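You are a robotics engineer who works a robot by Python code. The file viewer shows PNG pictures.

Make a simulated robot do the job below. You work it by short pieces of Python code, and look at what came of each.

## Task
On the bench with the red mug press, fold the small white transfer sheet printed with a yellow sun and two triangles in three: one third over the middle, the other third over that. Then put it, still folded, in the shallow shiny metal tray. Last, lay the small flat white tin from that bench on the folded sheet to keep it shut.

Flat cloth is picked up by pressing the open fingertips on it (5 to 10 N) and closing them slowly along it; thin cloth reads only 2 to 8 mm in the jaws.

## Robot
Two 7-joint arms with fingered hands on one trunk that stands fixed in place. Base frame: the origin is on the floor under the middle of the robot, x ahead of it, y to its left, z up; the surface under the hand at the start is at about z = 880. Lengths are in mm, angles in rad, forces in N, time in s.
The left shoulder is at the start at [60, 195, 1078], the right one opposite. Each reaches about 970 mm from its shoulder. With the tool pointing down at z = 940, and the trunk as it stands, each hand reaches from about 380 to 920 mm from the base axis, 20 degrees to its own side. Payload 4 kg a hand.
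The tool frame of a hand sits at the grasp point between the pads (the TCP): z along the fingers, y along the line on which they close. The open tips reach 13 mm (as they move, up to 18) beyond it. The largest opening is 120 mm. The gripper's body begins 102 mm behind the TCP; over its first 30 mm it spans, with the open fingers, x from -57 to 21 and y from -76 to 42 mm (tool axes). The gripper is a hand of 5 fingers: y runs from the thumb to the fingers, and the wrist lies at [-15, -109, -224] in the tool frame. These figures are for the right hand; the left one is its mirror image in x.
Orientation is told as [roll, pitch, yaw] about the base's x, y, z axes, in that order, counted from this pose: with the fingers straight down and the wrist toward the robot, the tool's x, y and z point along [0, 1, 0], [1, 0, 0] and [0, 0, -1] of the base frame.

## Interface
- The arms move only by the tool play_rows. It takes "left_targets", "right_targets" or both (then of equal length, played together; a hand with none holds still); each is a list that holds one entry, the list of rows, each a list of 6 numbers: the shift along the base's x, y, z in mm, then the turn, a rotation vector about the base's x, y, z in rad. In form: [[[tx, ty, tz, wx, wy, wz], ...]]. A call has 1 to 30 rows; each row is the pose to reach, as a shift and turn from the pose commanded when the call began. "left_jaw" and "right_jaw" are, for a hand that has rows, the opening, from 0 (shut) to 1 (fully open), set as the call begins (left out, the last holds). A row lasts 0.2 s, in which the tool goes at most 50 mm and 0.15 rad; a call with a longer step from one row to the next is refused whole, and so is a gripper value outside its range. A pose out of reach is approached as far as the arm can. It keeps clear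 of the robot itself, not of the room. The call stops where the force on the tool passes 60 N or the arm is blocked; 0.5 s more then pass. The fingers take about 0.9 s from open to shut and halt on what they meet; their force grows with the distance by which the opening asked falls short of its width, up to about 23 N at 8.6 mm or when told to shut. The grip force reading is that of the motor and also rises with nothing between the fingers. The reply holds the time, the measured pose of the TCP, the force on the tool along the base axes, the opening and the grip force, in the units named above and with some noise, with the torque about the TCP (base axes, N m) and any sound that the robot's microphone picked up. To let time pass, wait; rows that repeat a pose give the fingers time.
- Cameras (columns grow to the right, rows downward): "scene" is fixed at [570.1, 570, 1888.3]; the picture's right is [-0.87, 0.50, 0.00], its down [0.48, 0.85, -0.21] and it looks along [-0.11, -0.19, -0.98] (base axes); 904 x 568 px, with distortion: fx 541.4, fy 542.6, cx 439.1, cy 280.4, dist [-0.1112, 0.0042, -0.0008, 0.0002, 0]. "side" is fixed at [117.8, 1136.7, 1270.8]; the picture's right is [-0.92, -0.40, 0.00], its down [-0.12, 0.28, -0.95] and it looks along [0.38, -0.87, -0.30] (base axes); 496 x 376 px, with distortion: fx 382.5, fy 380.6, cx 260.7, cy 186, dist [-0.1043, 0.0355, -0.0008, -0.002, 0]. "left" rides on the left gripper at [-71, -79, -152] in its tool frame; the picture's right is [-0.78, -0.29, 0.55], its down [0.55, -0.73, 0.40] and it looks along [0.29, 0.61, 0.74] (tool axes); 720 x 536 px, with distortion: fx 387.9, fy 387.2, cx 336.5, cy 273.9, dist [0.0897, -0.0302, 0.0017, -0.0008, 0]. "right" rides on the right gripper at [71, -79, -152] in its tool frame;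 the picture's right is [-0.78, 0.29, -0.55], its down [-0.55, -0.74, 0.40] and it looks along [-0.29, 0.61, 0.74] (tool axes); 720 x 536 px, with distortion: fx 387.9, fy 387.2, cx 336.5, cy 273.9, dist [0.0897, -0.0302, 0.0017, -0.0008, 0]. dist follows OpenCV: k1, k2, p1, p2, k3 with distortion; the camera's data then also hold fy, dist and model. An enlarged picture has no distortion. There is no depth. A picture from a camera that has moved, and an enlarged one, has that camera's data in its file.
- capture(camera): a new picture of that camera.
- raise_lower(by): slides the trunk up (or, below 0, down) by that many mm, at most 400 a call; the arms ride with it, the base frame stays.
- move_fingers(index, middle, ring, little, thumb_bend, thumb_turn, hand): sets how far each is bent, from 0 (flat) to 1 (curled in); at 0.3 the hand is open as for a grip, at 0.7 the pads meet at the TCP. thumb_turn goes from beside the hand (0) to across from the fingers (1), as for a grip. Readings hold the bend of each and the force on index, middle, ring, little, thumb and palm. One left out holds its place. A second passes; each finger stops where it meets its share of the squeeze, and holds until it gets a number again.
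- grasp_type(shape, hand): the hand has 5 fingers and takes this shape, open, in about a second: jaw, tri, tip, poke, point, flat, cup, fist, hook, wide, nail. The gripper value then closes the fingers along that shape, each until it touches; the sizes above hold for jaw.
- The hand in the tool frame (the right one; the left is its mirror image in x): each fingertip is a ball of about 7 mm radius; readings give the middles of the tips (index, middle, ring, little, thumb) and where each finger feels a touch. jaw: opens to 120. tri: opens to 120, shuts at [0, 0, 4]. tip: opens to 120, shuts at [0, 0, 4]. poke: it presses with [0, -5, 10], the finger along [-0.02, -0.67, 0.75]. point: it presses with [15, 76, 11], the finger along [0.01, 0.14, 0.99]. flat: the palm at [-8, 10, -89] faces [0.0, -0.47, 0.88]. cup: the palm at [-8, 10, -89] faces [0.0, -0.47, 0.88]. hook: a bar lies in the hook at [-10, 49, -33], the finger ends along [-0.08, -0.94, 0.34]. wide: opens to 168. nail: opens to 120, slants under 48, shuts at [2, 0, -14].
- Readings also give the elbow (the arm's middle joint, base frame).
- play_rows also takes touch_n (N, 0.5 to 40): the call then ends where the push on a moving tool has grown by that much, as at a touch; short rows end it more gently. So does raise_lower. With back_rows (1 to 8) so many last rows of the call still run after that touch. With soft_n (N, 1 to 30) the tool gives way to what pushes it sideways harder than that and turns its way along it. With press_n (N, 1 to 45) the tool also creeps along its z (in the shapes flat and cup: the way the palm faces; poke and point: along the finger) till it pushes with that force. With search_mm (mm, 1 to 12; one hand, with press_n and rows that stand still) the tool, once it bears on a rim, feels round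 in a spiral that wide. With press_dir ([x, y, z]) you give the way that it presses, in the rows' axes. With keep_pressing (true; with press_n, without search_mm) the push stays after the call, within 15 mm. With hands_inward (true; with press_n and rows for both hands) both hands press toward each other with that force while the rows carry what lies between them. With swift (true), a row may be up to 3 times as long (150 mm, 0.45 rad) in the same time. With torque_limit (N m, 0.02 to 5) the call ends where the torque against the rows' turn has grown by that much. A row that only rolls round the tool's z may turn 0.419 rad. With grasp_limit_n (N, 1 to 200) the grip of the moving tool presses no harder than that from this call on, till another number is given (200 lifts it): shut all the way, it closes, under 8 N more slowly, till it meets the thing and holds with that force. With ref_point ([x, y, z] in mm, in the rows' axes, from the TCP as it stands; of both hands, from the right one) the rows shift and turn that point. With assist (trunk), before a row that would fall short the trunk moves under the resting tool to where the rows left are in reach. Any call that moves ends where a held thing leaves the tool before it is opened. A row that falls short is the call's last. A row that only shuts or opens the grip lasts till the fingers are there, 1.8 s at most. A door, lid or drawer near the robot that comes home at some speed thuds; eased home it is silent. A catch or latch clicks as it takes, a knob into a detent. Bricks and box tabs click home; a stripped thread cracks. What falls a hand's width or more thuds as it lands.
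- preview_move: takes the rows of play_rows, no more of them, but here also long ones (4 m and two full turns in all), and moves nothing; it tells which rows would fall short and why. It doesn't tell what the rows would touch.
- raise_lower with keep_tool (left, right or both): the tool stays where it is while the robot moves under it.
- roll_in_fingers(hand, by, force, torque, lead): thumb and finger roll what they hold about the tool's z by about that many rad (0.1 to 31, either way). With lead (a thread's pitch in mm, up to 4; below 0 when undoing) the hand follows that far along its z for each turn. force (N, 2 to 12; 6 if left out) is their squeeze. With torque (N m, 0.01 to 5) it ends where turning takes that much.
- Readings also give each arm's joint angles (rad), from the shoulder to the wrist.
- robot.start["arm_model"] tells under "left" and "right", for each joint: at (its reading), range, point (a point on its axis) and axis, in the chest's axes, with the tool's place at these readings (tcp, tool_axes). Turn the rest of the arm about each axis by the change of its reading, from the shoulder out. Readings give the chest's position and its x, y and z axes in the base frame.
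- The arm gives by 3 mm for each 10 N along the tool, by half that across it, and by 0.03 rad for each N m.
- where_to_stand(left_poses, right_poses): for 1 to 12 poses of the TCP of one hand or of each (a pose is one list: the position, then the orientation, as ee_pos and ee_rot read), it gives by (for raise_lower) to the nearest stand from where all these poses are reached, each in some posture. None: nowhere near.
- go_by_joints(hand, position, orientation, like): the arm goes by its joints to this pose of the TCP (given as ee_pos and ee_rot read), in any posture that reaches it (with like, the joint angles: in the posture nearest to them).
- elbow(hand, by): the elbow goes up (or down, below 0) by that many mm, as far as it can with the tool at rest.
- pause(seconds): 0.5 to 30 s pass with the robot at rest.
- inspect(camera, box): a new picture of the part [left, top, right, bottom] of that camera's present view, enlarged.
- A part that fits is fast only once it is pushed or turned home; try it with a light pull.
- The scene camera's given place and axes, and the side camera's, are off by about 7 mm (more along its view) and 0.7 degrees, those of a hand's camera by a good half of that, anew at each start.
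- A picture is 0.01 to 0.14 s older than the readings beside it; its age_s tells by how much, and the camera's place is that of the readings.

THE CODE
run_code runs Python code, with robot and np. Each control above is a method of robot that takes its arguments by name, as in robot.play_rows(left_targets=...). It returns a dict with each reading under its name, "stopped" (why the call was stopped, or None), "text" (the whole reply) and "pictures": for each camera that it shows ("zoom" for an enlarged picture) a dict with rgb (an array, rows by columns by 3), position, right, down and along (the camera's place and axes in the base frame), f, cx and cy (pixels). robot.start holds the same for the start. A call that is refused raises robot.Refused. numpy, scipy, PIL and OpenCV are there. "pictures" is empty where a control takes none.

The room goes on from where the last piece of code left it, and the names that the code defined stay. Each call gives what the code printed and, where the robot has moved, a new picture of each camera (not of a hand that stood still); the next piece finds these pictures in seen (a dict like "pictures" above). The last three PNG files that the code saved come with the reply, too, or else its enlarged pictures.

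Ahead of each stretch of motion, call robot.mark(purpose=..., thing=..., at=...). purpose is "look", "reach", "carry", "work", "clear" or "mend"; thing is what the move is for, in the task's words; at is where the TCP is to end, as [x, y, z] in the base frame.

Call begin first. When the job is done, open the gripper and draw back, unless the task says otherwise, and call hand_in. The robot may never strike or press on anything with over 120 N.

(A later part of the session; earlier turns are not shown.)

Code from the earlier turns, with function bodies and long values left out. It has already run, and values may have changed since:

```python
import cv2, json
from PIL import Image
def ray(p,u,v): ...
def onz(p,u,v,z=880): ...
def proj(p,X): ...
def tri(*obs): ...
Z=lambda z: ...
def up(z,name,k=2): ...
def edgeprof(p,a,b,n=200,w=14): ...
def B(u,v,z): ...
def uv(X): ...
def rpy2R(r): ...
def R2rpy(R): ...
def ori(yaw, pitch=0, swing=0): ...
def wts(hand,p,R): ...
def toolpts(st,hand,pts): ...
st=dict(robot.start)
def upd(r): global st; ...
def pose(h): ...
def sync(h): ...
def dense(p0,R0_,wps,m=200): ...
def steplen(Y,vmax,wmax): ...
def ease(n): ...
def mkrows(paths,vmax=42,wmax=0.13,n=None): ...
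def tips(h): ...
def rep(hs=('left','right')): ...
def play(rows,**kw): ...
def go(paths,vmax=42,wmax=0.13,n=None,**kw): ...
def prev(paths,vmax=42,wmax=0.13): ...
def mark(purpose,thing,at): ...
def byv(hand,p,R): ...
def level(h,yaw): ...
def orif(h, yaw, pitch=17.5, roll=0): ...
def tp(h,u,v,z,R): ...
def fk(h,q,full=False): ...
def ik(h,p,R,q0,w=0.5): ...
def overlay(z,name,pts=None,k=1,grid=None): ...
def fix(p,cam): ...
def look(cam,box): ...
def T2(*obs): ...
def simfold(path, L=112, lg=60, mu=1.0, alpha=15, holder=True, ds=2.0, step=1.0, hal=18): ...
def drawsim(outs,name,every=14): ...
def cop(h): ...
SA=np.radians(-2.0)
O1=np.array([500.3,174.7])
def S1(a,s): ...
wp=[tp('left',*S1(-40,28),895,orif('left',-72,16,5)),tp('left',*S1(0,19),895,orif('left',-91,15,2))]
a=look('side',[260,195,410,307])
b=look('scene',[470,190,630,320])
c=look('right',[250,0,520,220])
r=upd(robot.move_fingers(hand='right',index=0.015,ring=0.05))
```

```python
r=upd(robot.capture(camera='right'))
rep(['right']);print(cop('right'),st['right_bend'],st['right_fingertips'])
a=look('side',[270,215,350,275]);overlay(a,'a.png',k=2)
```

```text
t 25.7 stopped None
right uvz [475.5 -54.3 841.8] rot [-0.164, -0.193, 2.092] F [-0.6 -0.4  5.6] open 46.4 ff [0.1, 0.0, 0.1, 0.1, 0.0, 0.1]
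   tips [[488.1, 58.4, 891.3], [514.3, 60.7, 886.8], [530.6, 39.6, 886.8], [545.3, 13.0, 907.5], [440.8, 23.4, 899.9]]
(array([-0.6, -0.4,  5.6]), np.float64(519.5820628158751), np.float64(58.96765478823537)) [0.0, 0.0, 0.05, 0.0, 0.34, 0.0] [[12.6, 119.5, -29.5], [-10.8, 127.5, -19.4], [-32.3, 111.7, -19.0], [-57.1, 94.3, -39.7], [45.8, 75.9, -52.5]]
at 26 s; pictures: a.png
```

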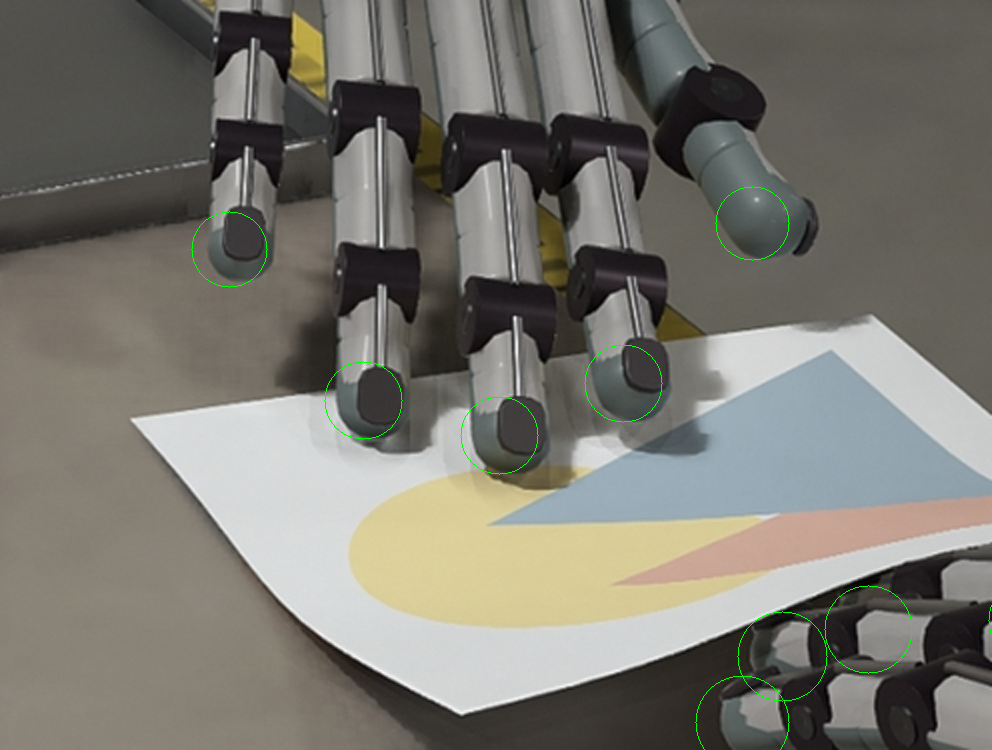

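```python
r=upd(robot.move_fingers(hand='right',index=0.035))
rep(['right']);print(cop('right'),st['right_bend'],st['right_mean force'],st['right_torque'])
a=look('side',[260,195,410,307]);overlay(a,'a.png',k=2)
b=look('scene',[470,190,630,320]);overlay(b,'b.png')
```

```text
t 26.6 stopped None
right uvz [475.5 -52.4 842.6] rot [-0.162, -0.195, 2.092] F [0.3 1.  6. ] open 45.3 ff [0.0, 0.1, 0.0, 0.0, 0.0, 0.1]
   tips [[488.6, 57.5, 888.5], [514.4, 62.5, 887.8], [531.4, 42.2, 887.0], [545.5, 14.8, 908.3], [440.9, 25.2, 900.9]]
(array([0.3, 1. , 6. ]), np.float64(515.0047249189943), np.float64(73.98222549294454)) [0.01, 0.0, 0.05, 0.0, 0.34, 0.0] [0.19, -0.04, 6.07] [0.67, 0.35, -0.02]
at 27 s; pictures: scene, side, a.png, b.png
```

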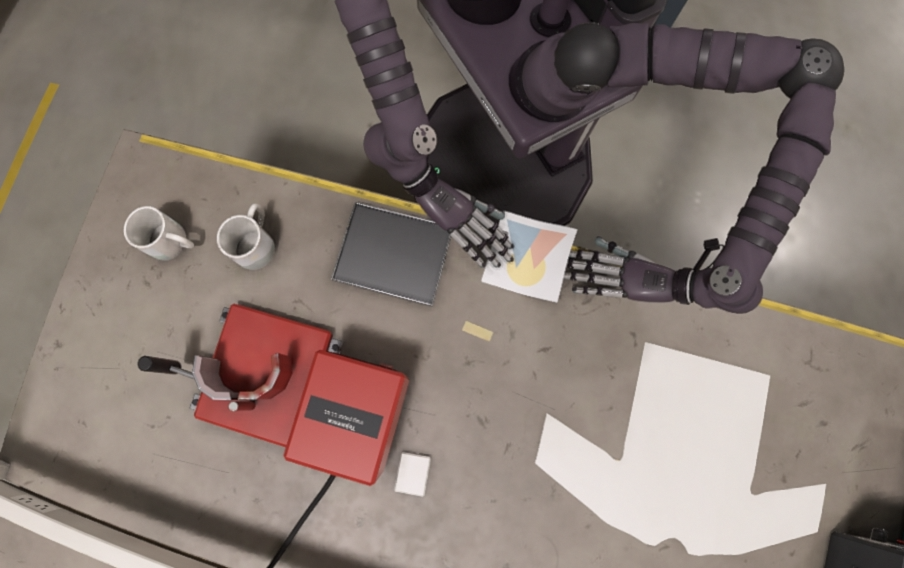

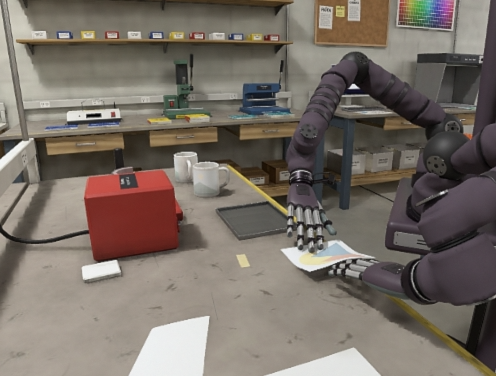

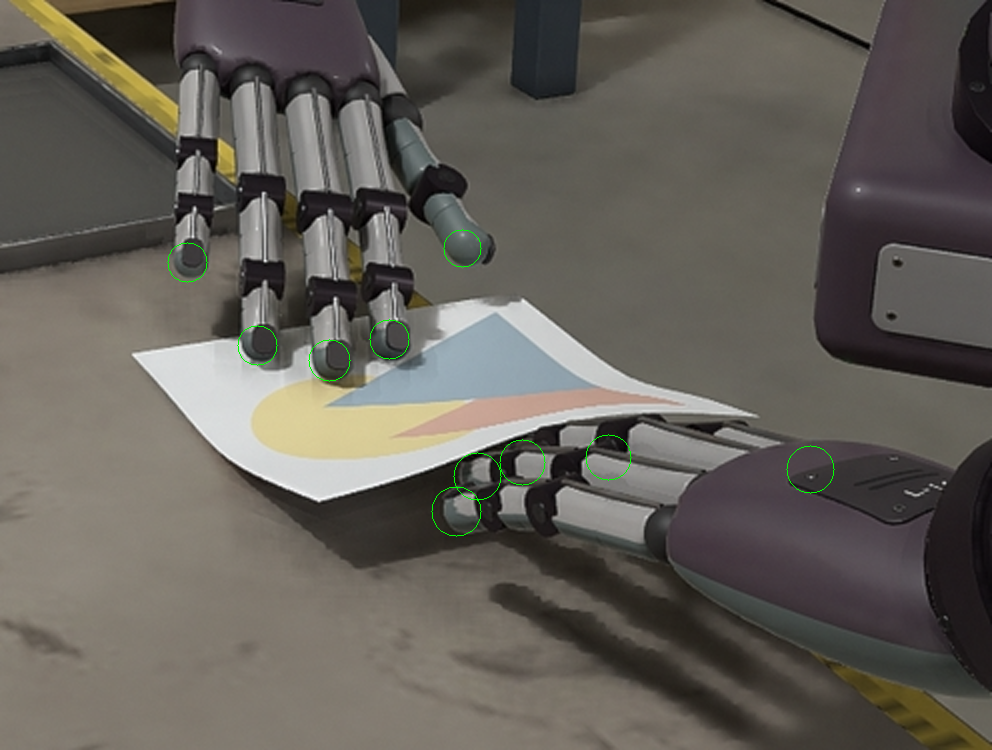

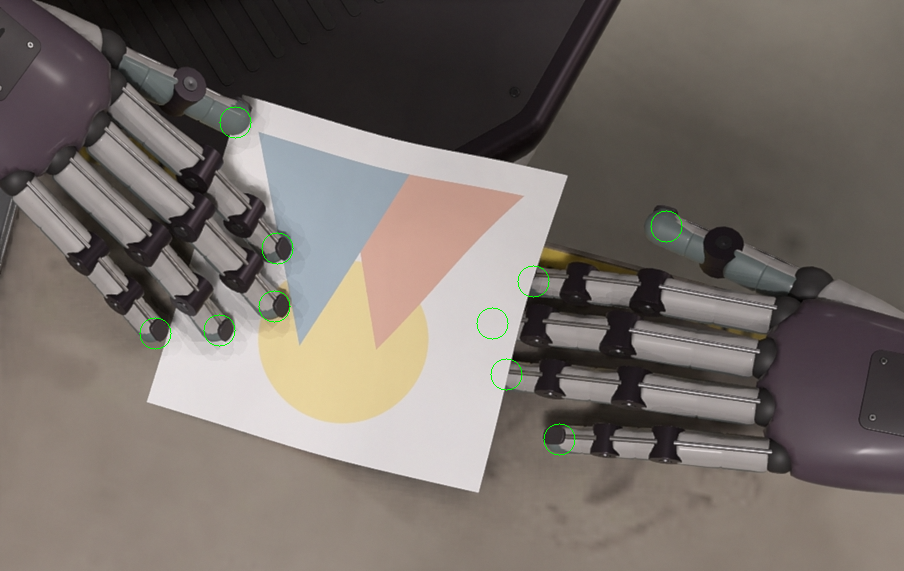

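```python
fR=T2((b,147,402),(a,132/2,354/2))[0];nR=T2((b,244,94.5),(a,521/2,298/2))[0];print(fR,nR)
print(T2((b,567.5,175.5),(a,759/2,416/2)),T2((b,478.5,492.5),(a,317/2,502/2)))
SA=np.arctan2(fR[1]-nR[1],fR[0]-nR[0]);O1=(fR[:2]+nR[:2])/2+150*np.array([-np.sin(SA),np.cos(SA)]);print(np.degrees(SA),O1)
Y1=-90+np.degrees(SA)
def L1(s,z,pitch,a=-1,roll=0): return tp('left',*S1(a,s),880.5+z,orif('left',Y1,pitch,roll))
wp=[L1(23,30,14,roll=1),L1(38,51,11),L1(60,62,8),L1(82,61,5)]
mark('work','transfer sheet',wp[-1][0])
go({'left':wp},vmax=12,wmax=0.1)
rep()
a=look('side',[260,185,410,297]);overlay(a,'a.png',k=2)
b=look('scene',[460,180,620,320]);overlay(b,'b.png')
```

```text
[568.7  19.8 879.4] [417.2  27.2 877.3]
(array([426.7, 172.7, 904.9]), [1.2, 1.2]) (array([575.3, 165.7, 903. ]), [0.6, 0.6])
-2.827004131994946 [500.3 173.3]
t 29.4 stopped None
left uvz [489.7 216.9 914.1] rot [-0.001, -0.088, -0.833] F [ 1.3 -0.1  0. ] open 114.0 ff [0.0, 0.1, 0.1, 0.0, 0.0, 0.0]
   tips [[472.7, 103.3, 950.3], [494.2, 90.9, 943.6], [516.9, 99.2, 949.6], [541.8, 123.5, 961.7], [439.6, 148.7, 973.9]]
right uvz [475.6 -52.5 842.6] rot [-0.162, -0.195, 2.092] F [0.3 0.6 6.5] open 45.3 ff [0.0, 0.1, 0.0, 0.0, 0.0, 0.0]
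   tips [[488.7, 57.4, 888.5], [514.7, 61.3, 887.4], [531.5, 42.1, 887.0], [545.5, 14.7, 908.3], [441.0, 25.1, 900.9]]
at 29 s; pictures: scene, left, side, a.png, b.png
```

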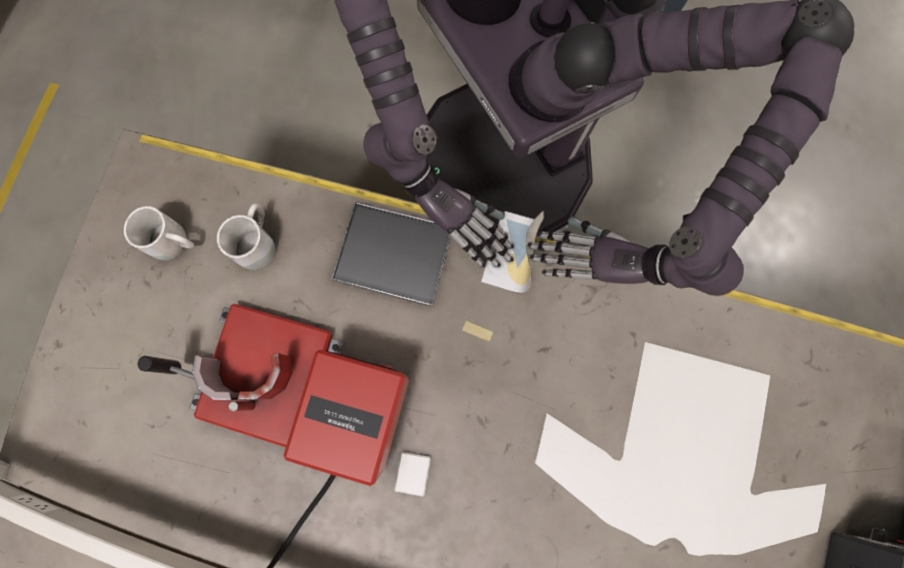

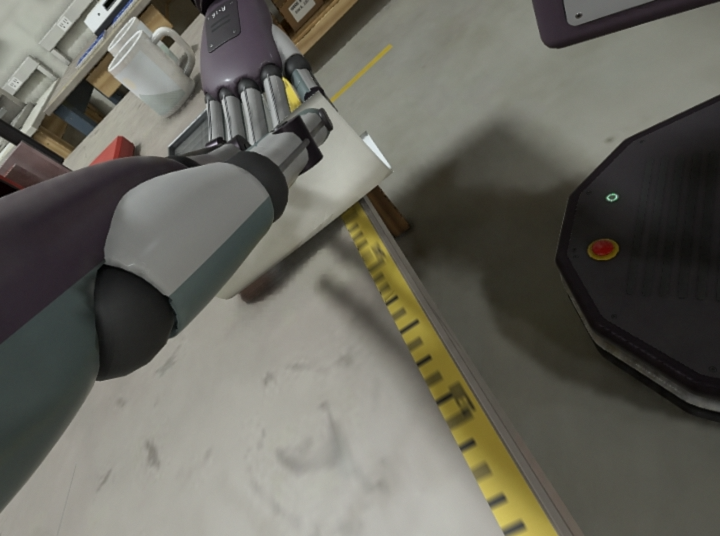

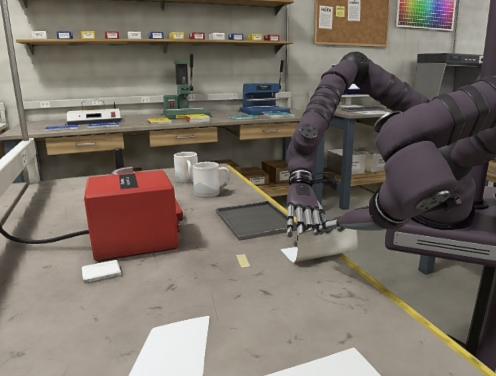

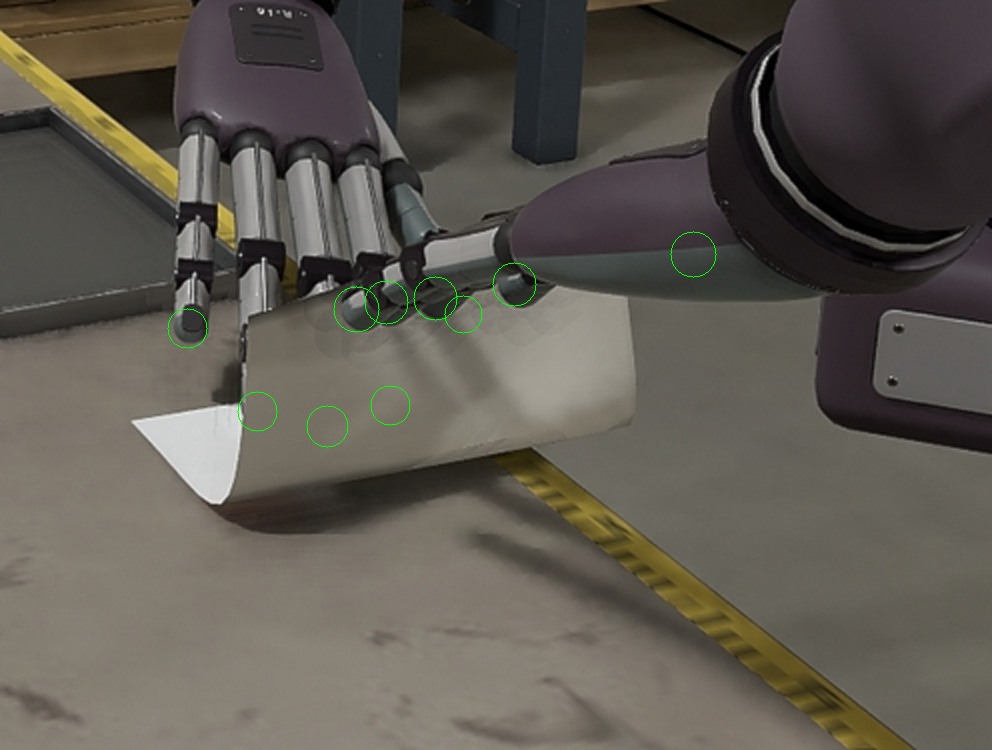

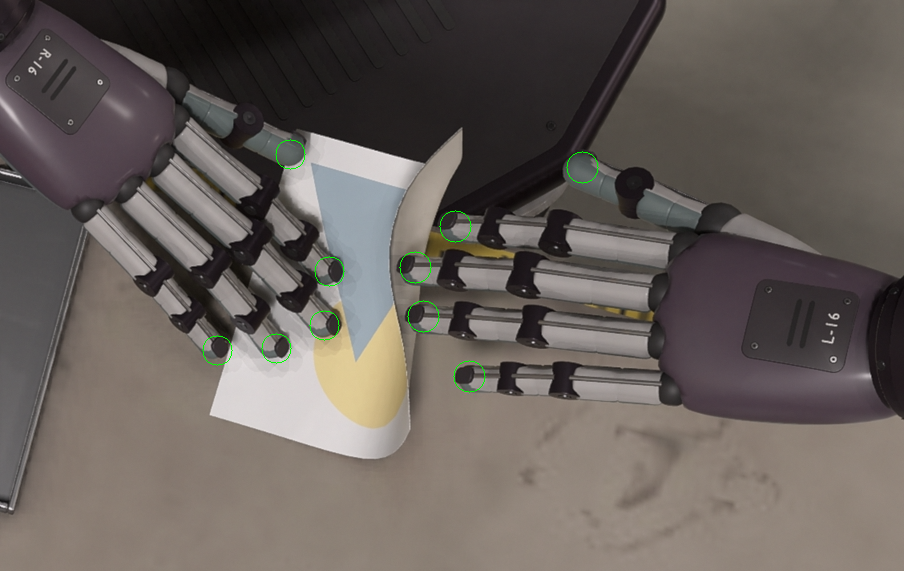

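```python
a2=look('side',[285,212,365,272]);overlay(a2,'a.png',k=2)
c=look('right',[230,0,530,225]);overlay(c,'c.png')
d=look('left',[190,60,450,310]);overlay(d,'b.png')
print(T2((b,409,425),(a,249/2,316/2)))
```

```text
(array([568., 104., 955.]), [0.4, 0.4])
at 29 s; pictures: a.png, c.png, b.png
```

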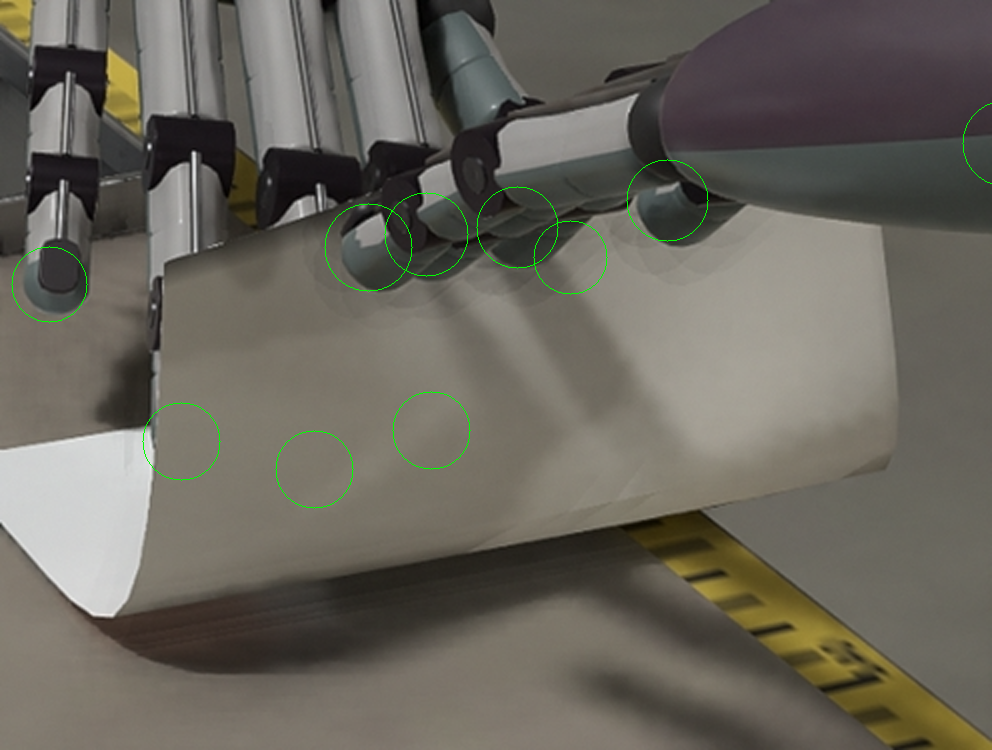

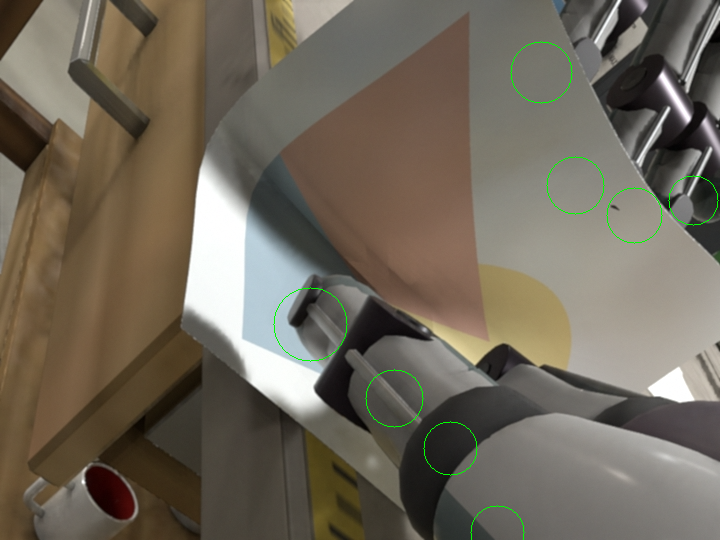

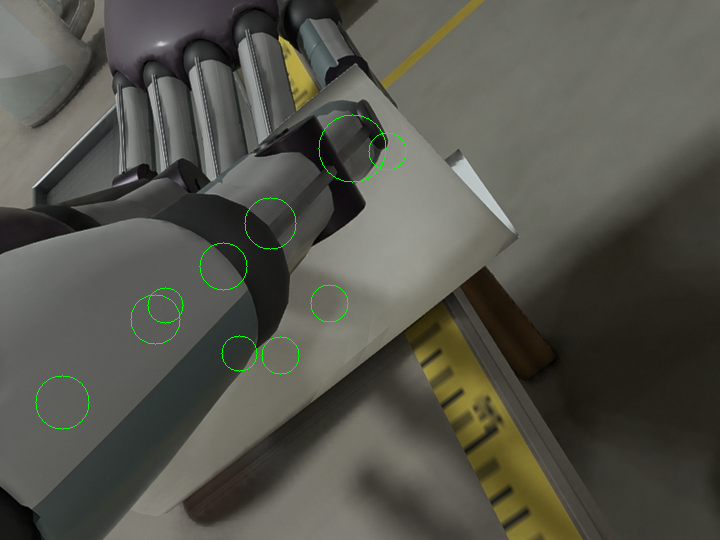

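```python
wp=[L1(95,50,4),L1(98,38,4),L1(93,29,5)]
mark('work','transfer sheet',wp[-1][0])
go({'left':wp},vmax=9,wmax=0.1)
rep()
a=look('side',[270,205,380,288]);overlay(a,'a.png',k=2)
b=look('scene',[470,195,590,305]);overlay(b,'b.png')
c=look('right',[230,0,530,225]);overlay(c,'c.png')
```

```text
t 31.5 stopped None
left uvz [490.9 206.4 880.6] rot [0.003, -0.1, -0.825] F [ 1.8 -1.8  4.1] open 114.0 ff [0.0, 0.1, 0.0, 0.0, 0.0, 0.0]
   tips [[475.1, 93.0, 917.7], [497.7, 78.9, 914.5], [519.2, 87.3, 920.0], [543.7, 114.1, 929.5], [441.3, 138.5, 941.0]]
right uvz [475.5 -52.4 842.6] rot [-0.162, -0.195, 2.092] F [-0.   0.1  6.6] open 45.3 ff [0.0, 0.0, 0.0, 0.1, 0.1, 0.1]
   tips [[488.6, 57.5, 888.5], [513.9, 63.2, 887.6], [531.4, 42.2, 887.0], [545.5, 14.8, 908.3], [440.9, 25.2, 900.9]]
at 32 s; pictures: scene, left, side, a.png, b.png, c.png
```

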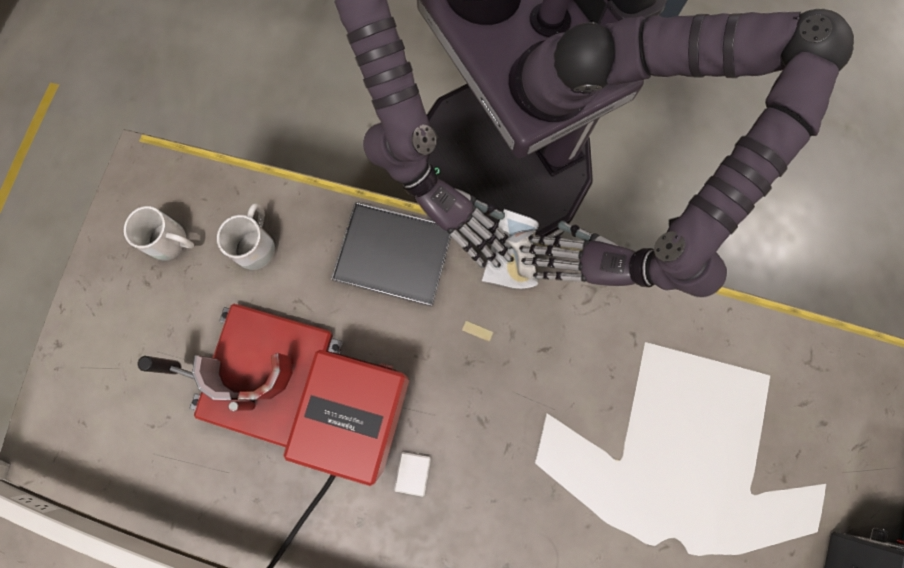

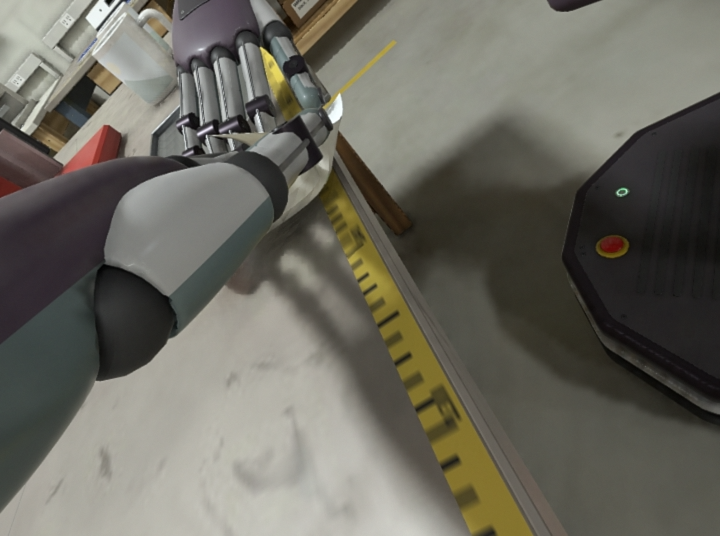

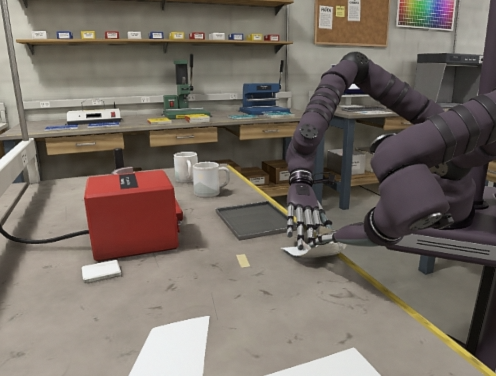

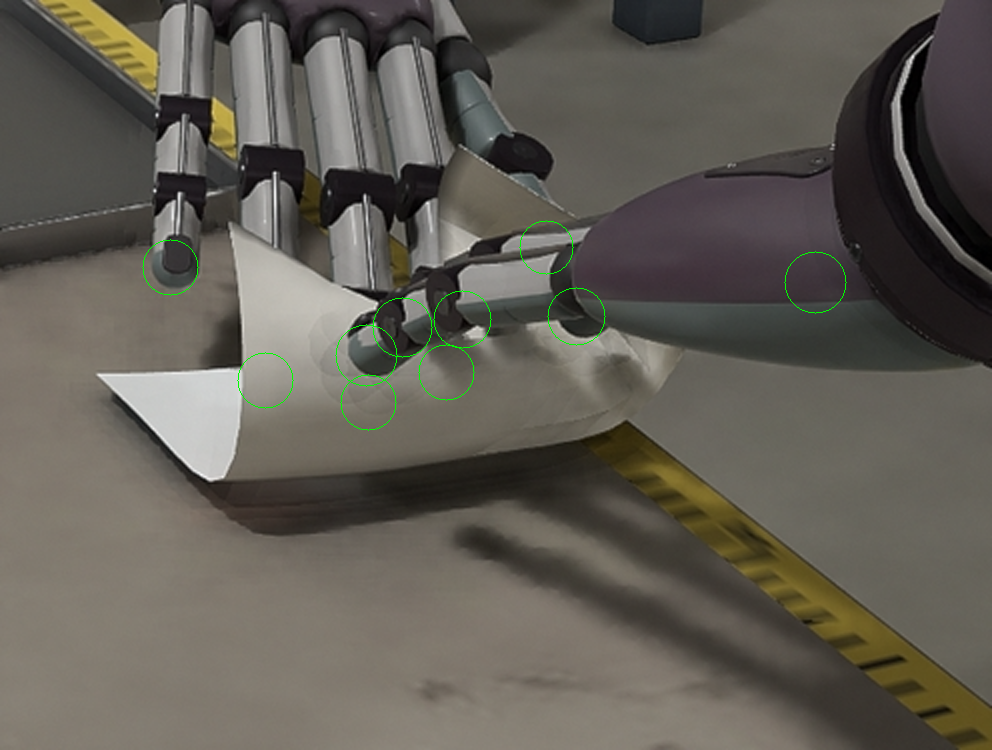

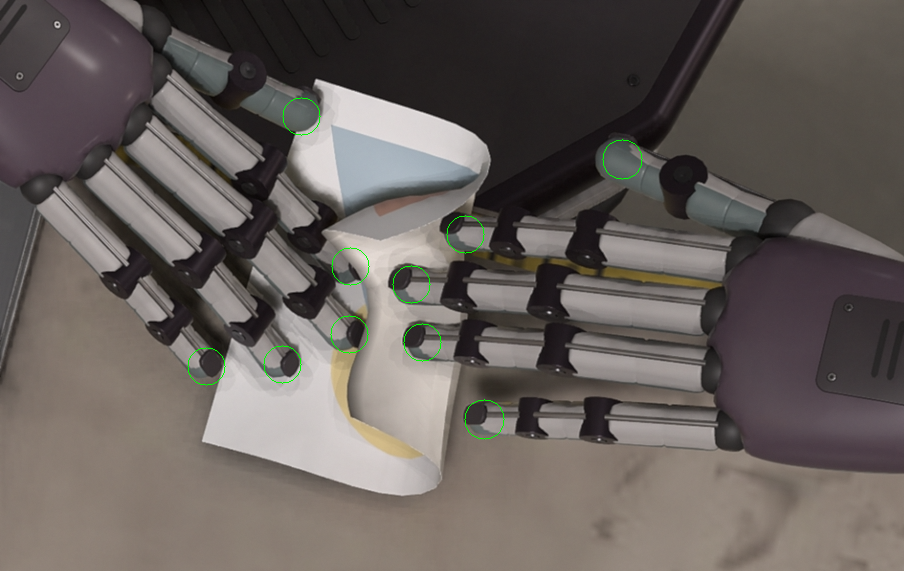

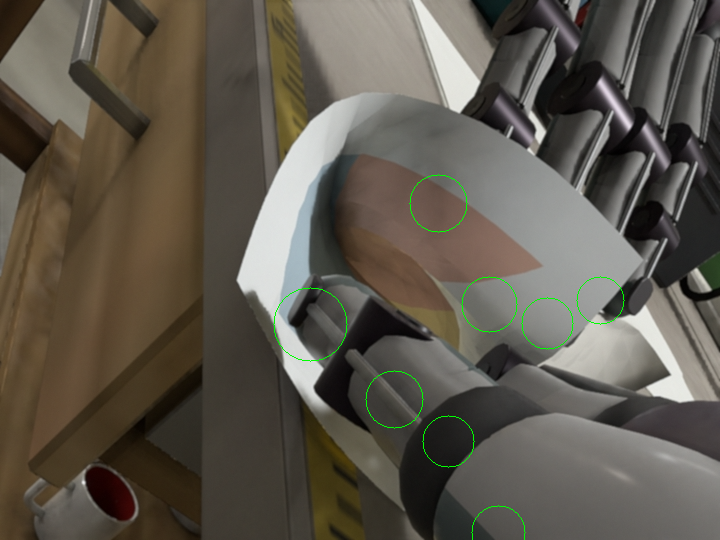

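```python
print('farL',T2((b,350,415),(a,229/2,221/2)))
print('nearL',T2((b,322,232),(a,459/2,145/2)))
print('farR',T2((b,202,440),(a,97/2,374/2)))
print('nearR',T2((b,315,78),(c,237,279)))
print('nearL',T2((b,322,232),(c,644,260)))
a2=look('side',[275,222,355,282]);overlay(a2,'a.png',k=2,pts=[])
b2=look('scene',[475,205,565,295]);overlay(b2,'b.png',pts=[])
d=look('left',[180,70,400,310]);overlay(d,'c.png',pts=[])
print(st['left_wrist_force'],st['left_torque'],cop('left'),cop('right'))
```

```text
farL (array([557.2,  67.4, 944.8]), [1.5, 1.5])
nearL (array([488.9,  44.8, 942.9]), [7.6, 7.6])
farR (array([567.2,  20.5, 885. ]), [0.4, 0.4])
nearR (array([424.5,  26.6, 897.8]), [0.8, 0.8])
nearL (array([494.1,  44.3, 948.5]), [4.6, 4.6])
[2.6, 0.0, 4.1] [-0.3, -0.36, 0.24] (array([ 1.8, -1.8,  4.1]), np.float64(501.02309678575693), np.float64(92.8465696711654)) (array([-0. ,  0.1,  6.6]), np.float64(508.74190158550323), np.float64(60.899035842736))
at 32 s; pictures: a.png, b.png, c.png
```

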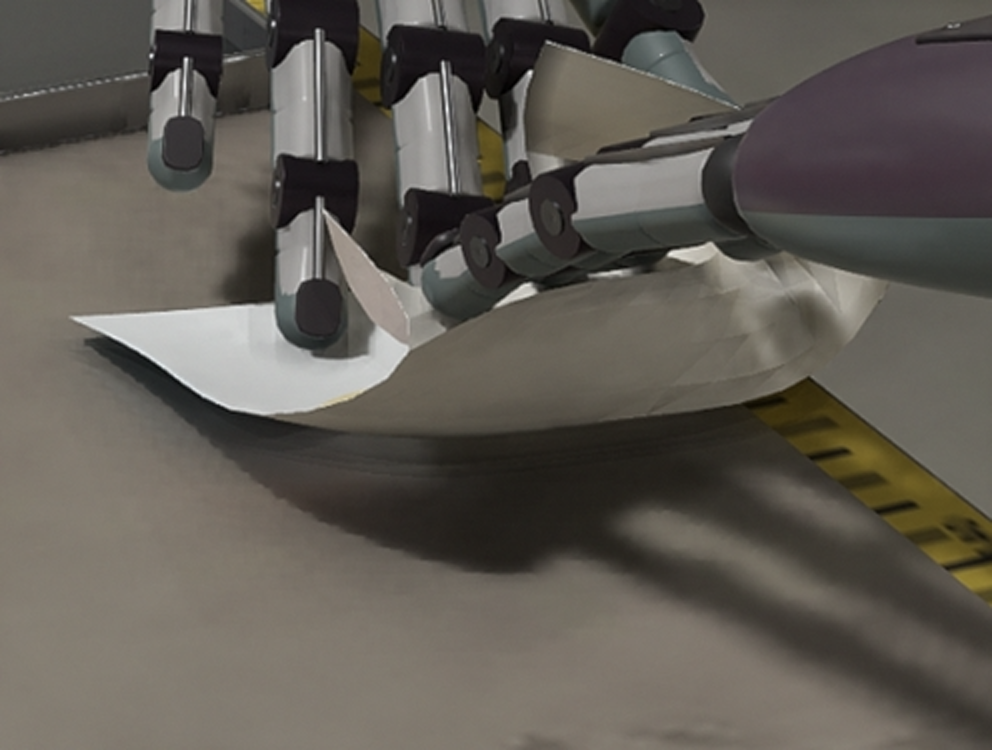

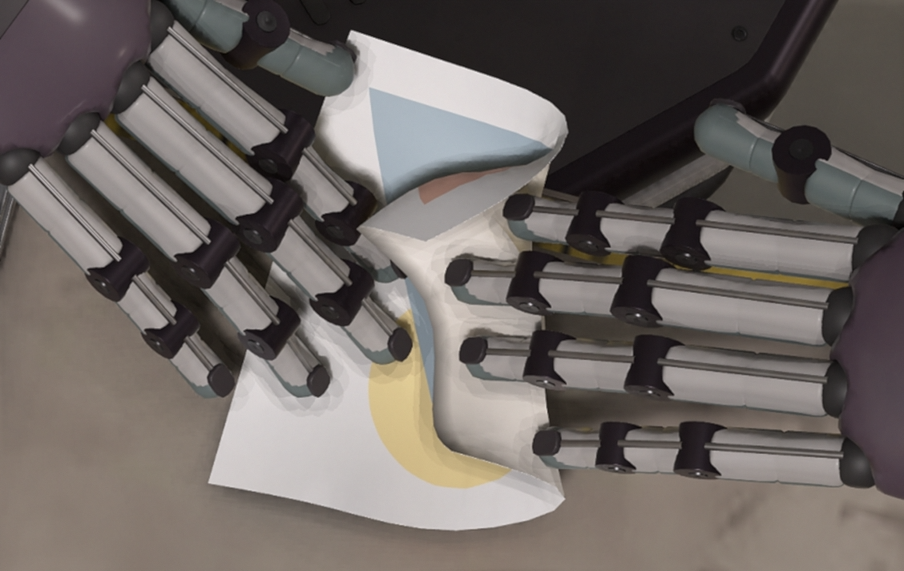

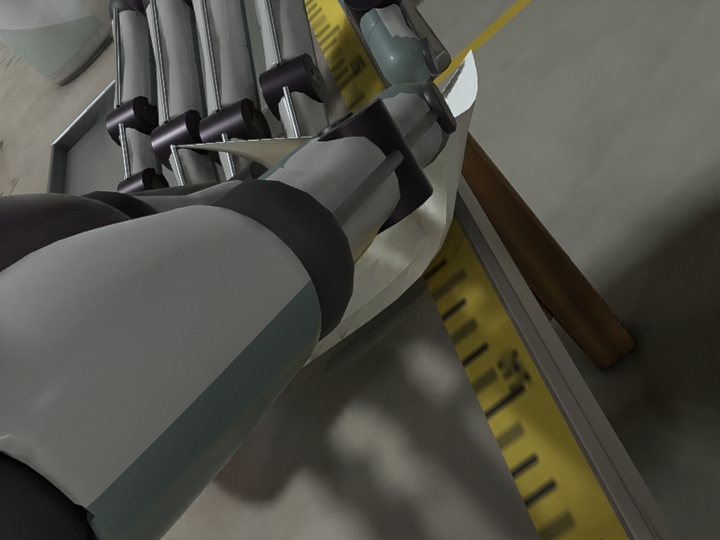

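```python
wp=[L1(94,45,4),L1(84,58,5),L1(68,62,7)]
mark('mend','transfer sheet',wp[-1][0])
go({'left':wp},vmax=12,wmax=0.1)
rep()
a=look('side',[265,195,385,285]);overlay(a,'a.png',k=2,pts=[])
b=look('scene',[470,195,590,305]);overlay(b,'b.png')
c=look('right',[230,0,530,225]);overlay(c,'c.png')
```

```text
t 33.9 stopped None
left uvz [491.9 229.9 908.4] rot [-0.003, -0.122, -0.834] F [0.1 0.4 0.2] open 0.1 ff [0.0, 0.0, 0.1, 0.0, 0.0, 0.0]
   tips [[474.5, 117.6, 948.7], [497.0, 104.8, 942.8], [519.2, 112.8, 947.3], [544.2, 138.1, 959.0], [442.0, 163.8, 970.6]]
right uvz [475.6 -52.5 842.6] rot [-0.162, -0.195, 2.092] F [-0.4 -0.   7.2] open 45.3 ff [0.1, 0.0, 0.1, 0.0, 0.1, 0.1]
   tips [[488.7, 57.4, 888.5], [513.5, 61.9, 886.4], [531.5, 42.1, 887.0], [545.5, 14.7, 908.3], [441.0, 25.1, 900.9]]
at 34 s; pictures: scene, left, side, a.png, b.png, c.png
```

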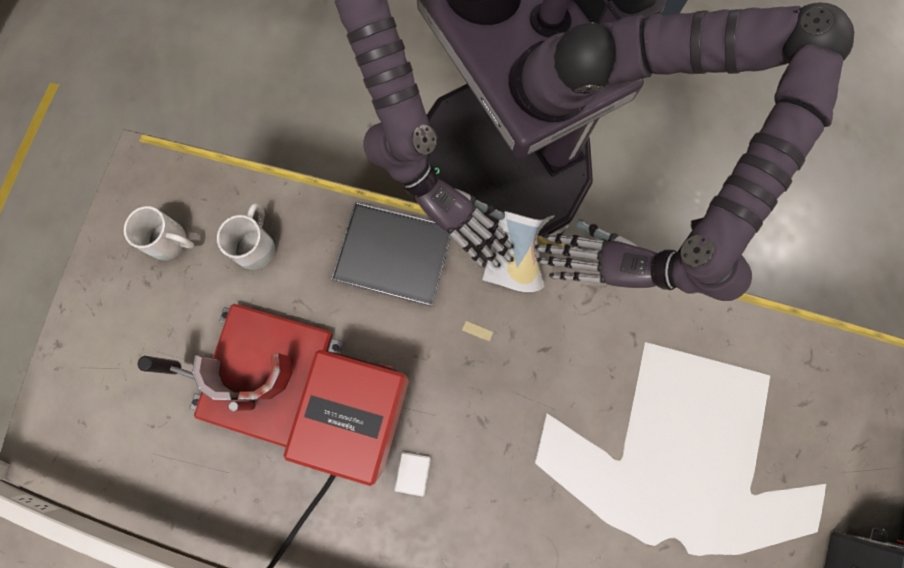

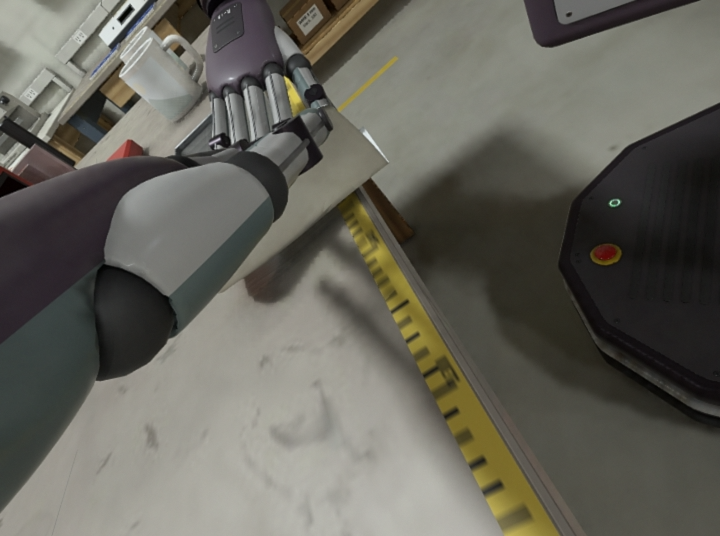

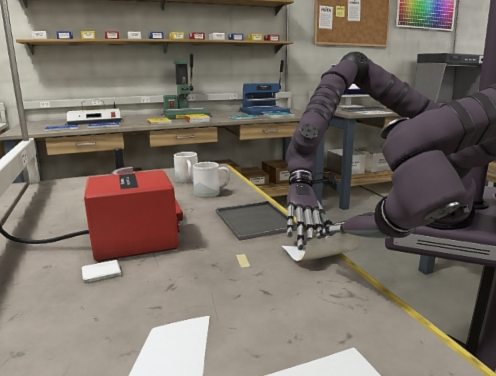

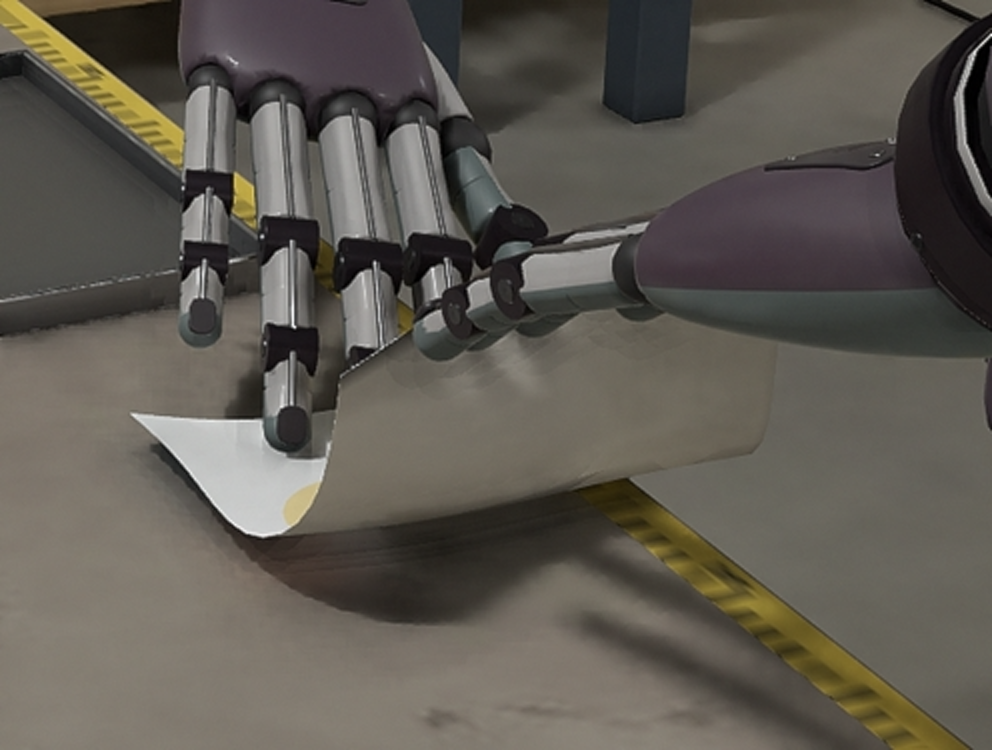

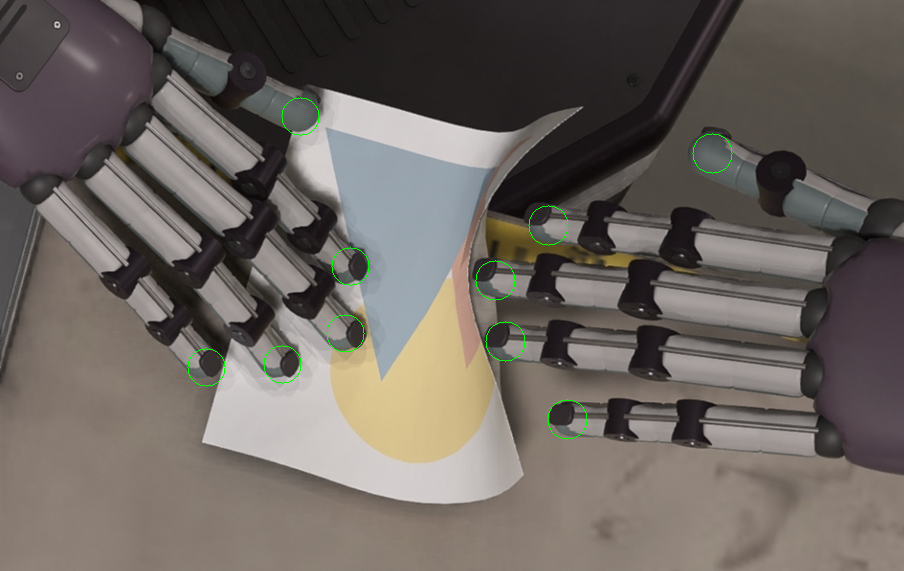

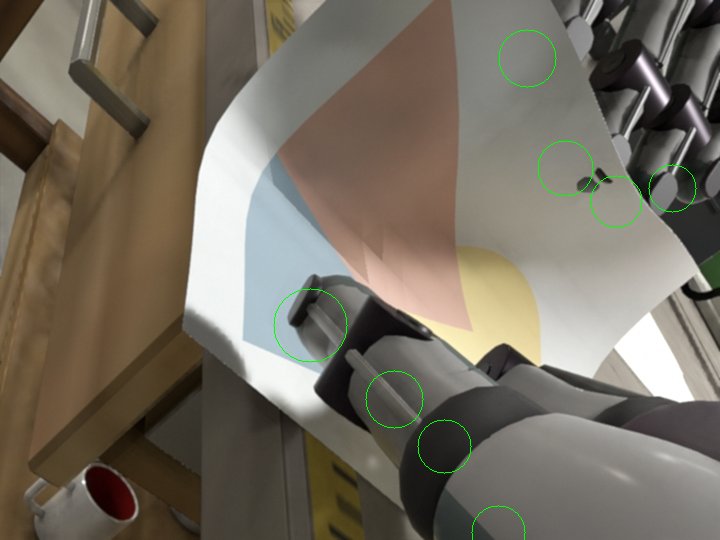

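```python
a=look('side',[275,215,365,283]);overlay(a,'a.png',k=2,pts=[])
b=look('scene',[475,205,565,295]);overlay(b,'b.png',pts=[])
c=look('right',[270,0,480,200]);overlay(c,'c.png',pts=[])
print(robot.capture(camera='side')['time'])
```

```text
Traceback (most recent call last):
  File "code36", line 5, in <module>
    print(robot.capture(camera='side')['time'])
          ~~~~~~~~~~~~~~~~~~~~~~~~~~~~^^^^^^^^
KeyError: 'time'
at 34 s; pictures: a.png, b.png, c.png
```

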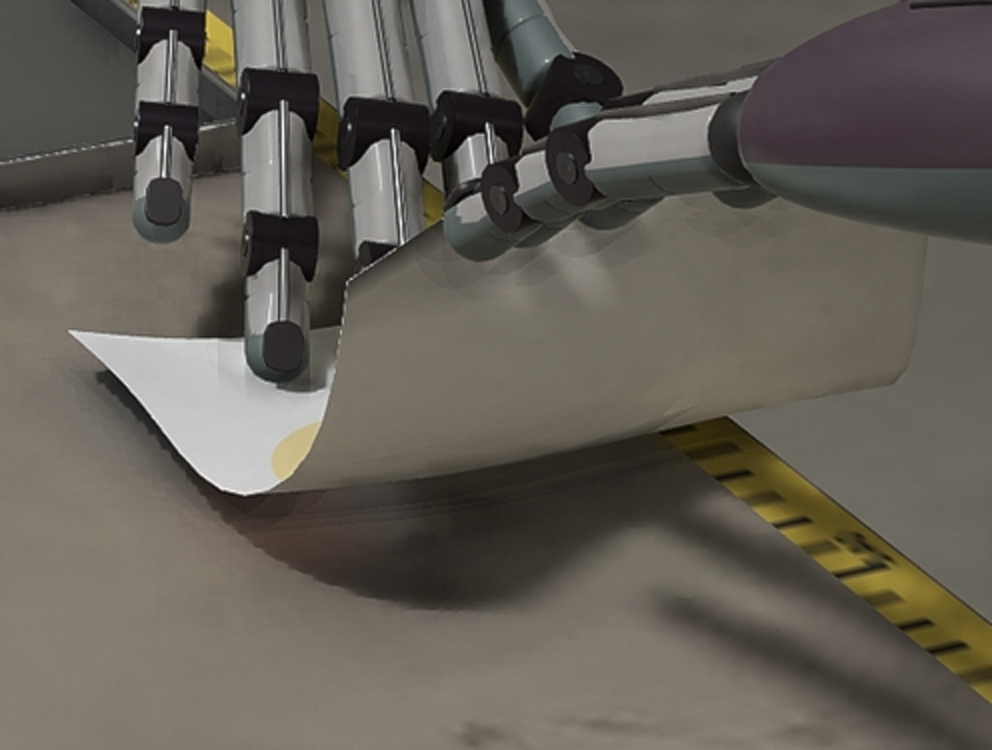

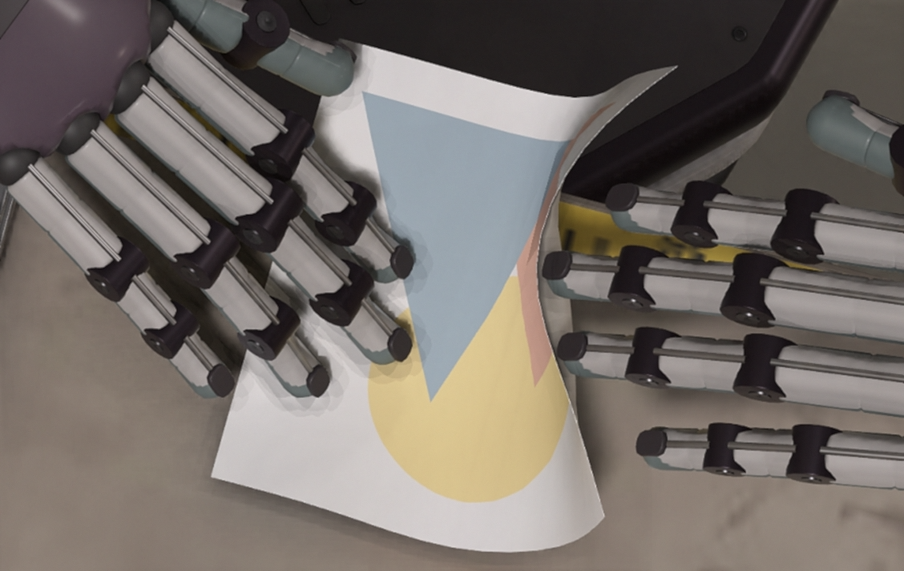

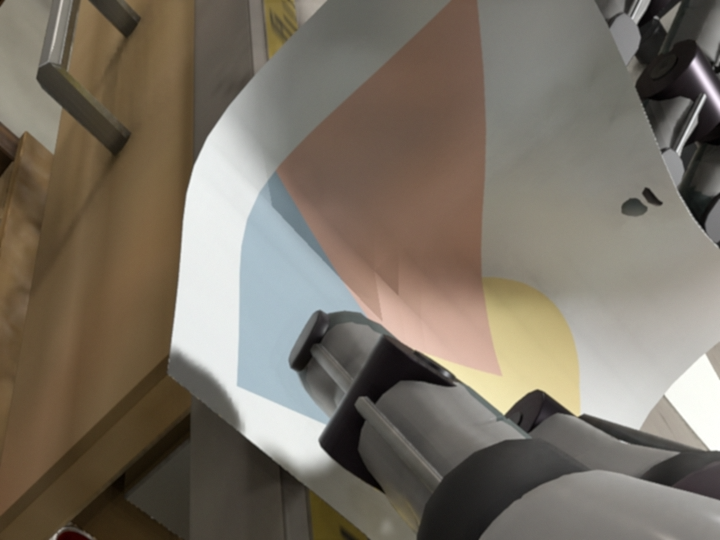

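```python
import os,glob
fs=sorted(glob.glob('*.png'));print(fs[-40:])
def enh(im,name,k=2,lo=None):
    g=cv2.cvtColor(np.array(im)[:,:,:3],cv2.COLOR_RGB2GRAY).astype(np.float32)
    g=cv2.GaussianBlur(g,(0,0),1.2);h=g-cv2.GaussianBlur(g,(0,0),8)
    o=np.clip(128+h*14,0,255).astype(np.uint8);Image.fromarray(cv2.resize(o,None,fx=k,fy=k,interpolation=cv2.INTER_CUBIC)).save(name)
c=look('right',[300,10,420,110]);enh(c['rgb'],'c.png',1.3);overlay(c,'b.png',pts=[])
d=look('left',[220,90,400,300]);enh(d['rgb'],'a.png',1.3)
```

```text
['a.png', 'b.png', 'c.png', 'prof.png']
at 34 s; pictures: c.png, b.png, a.png
```

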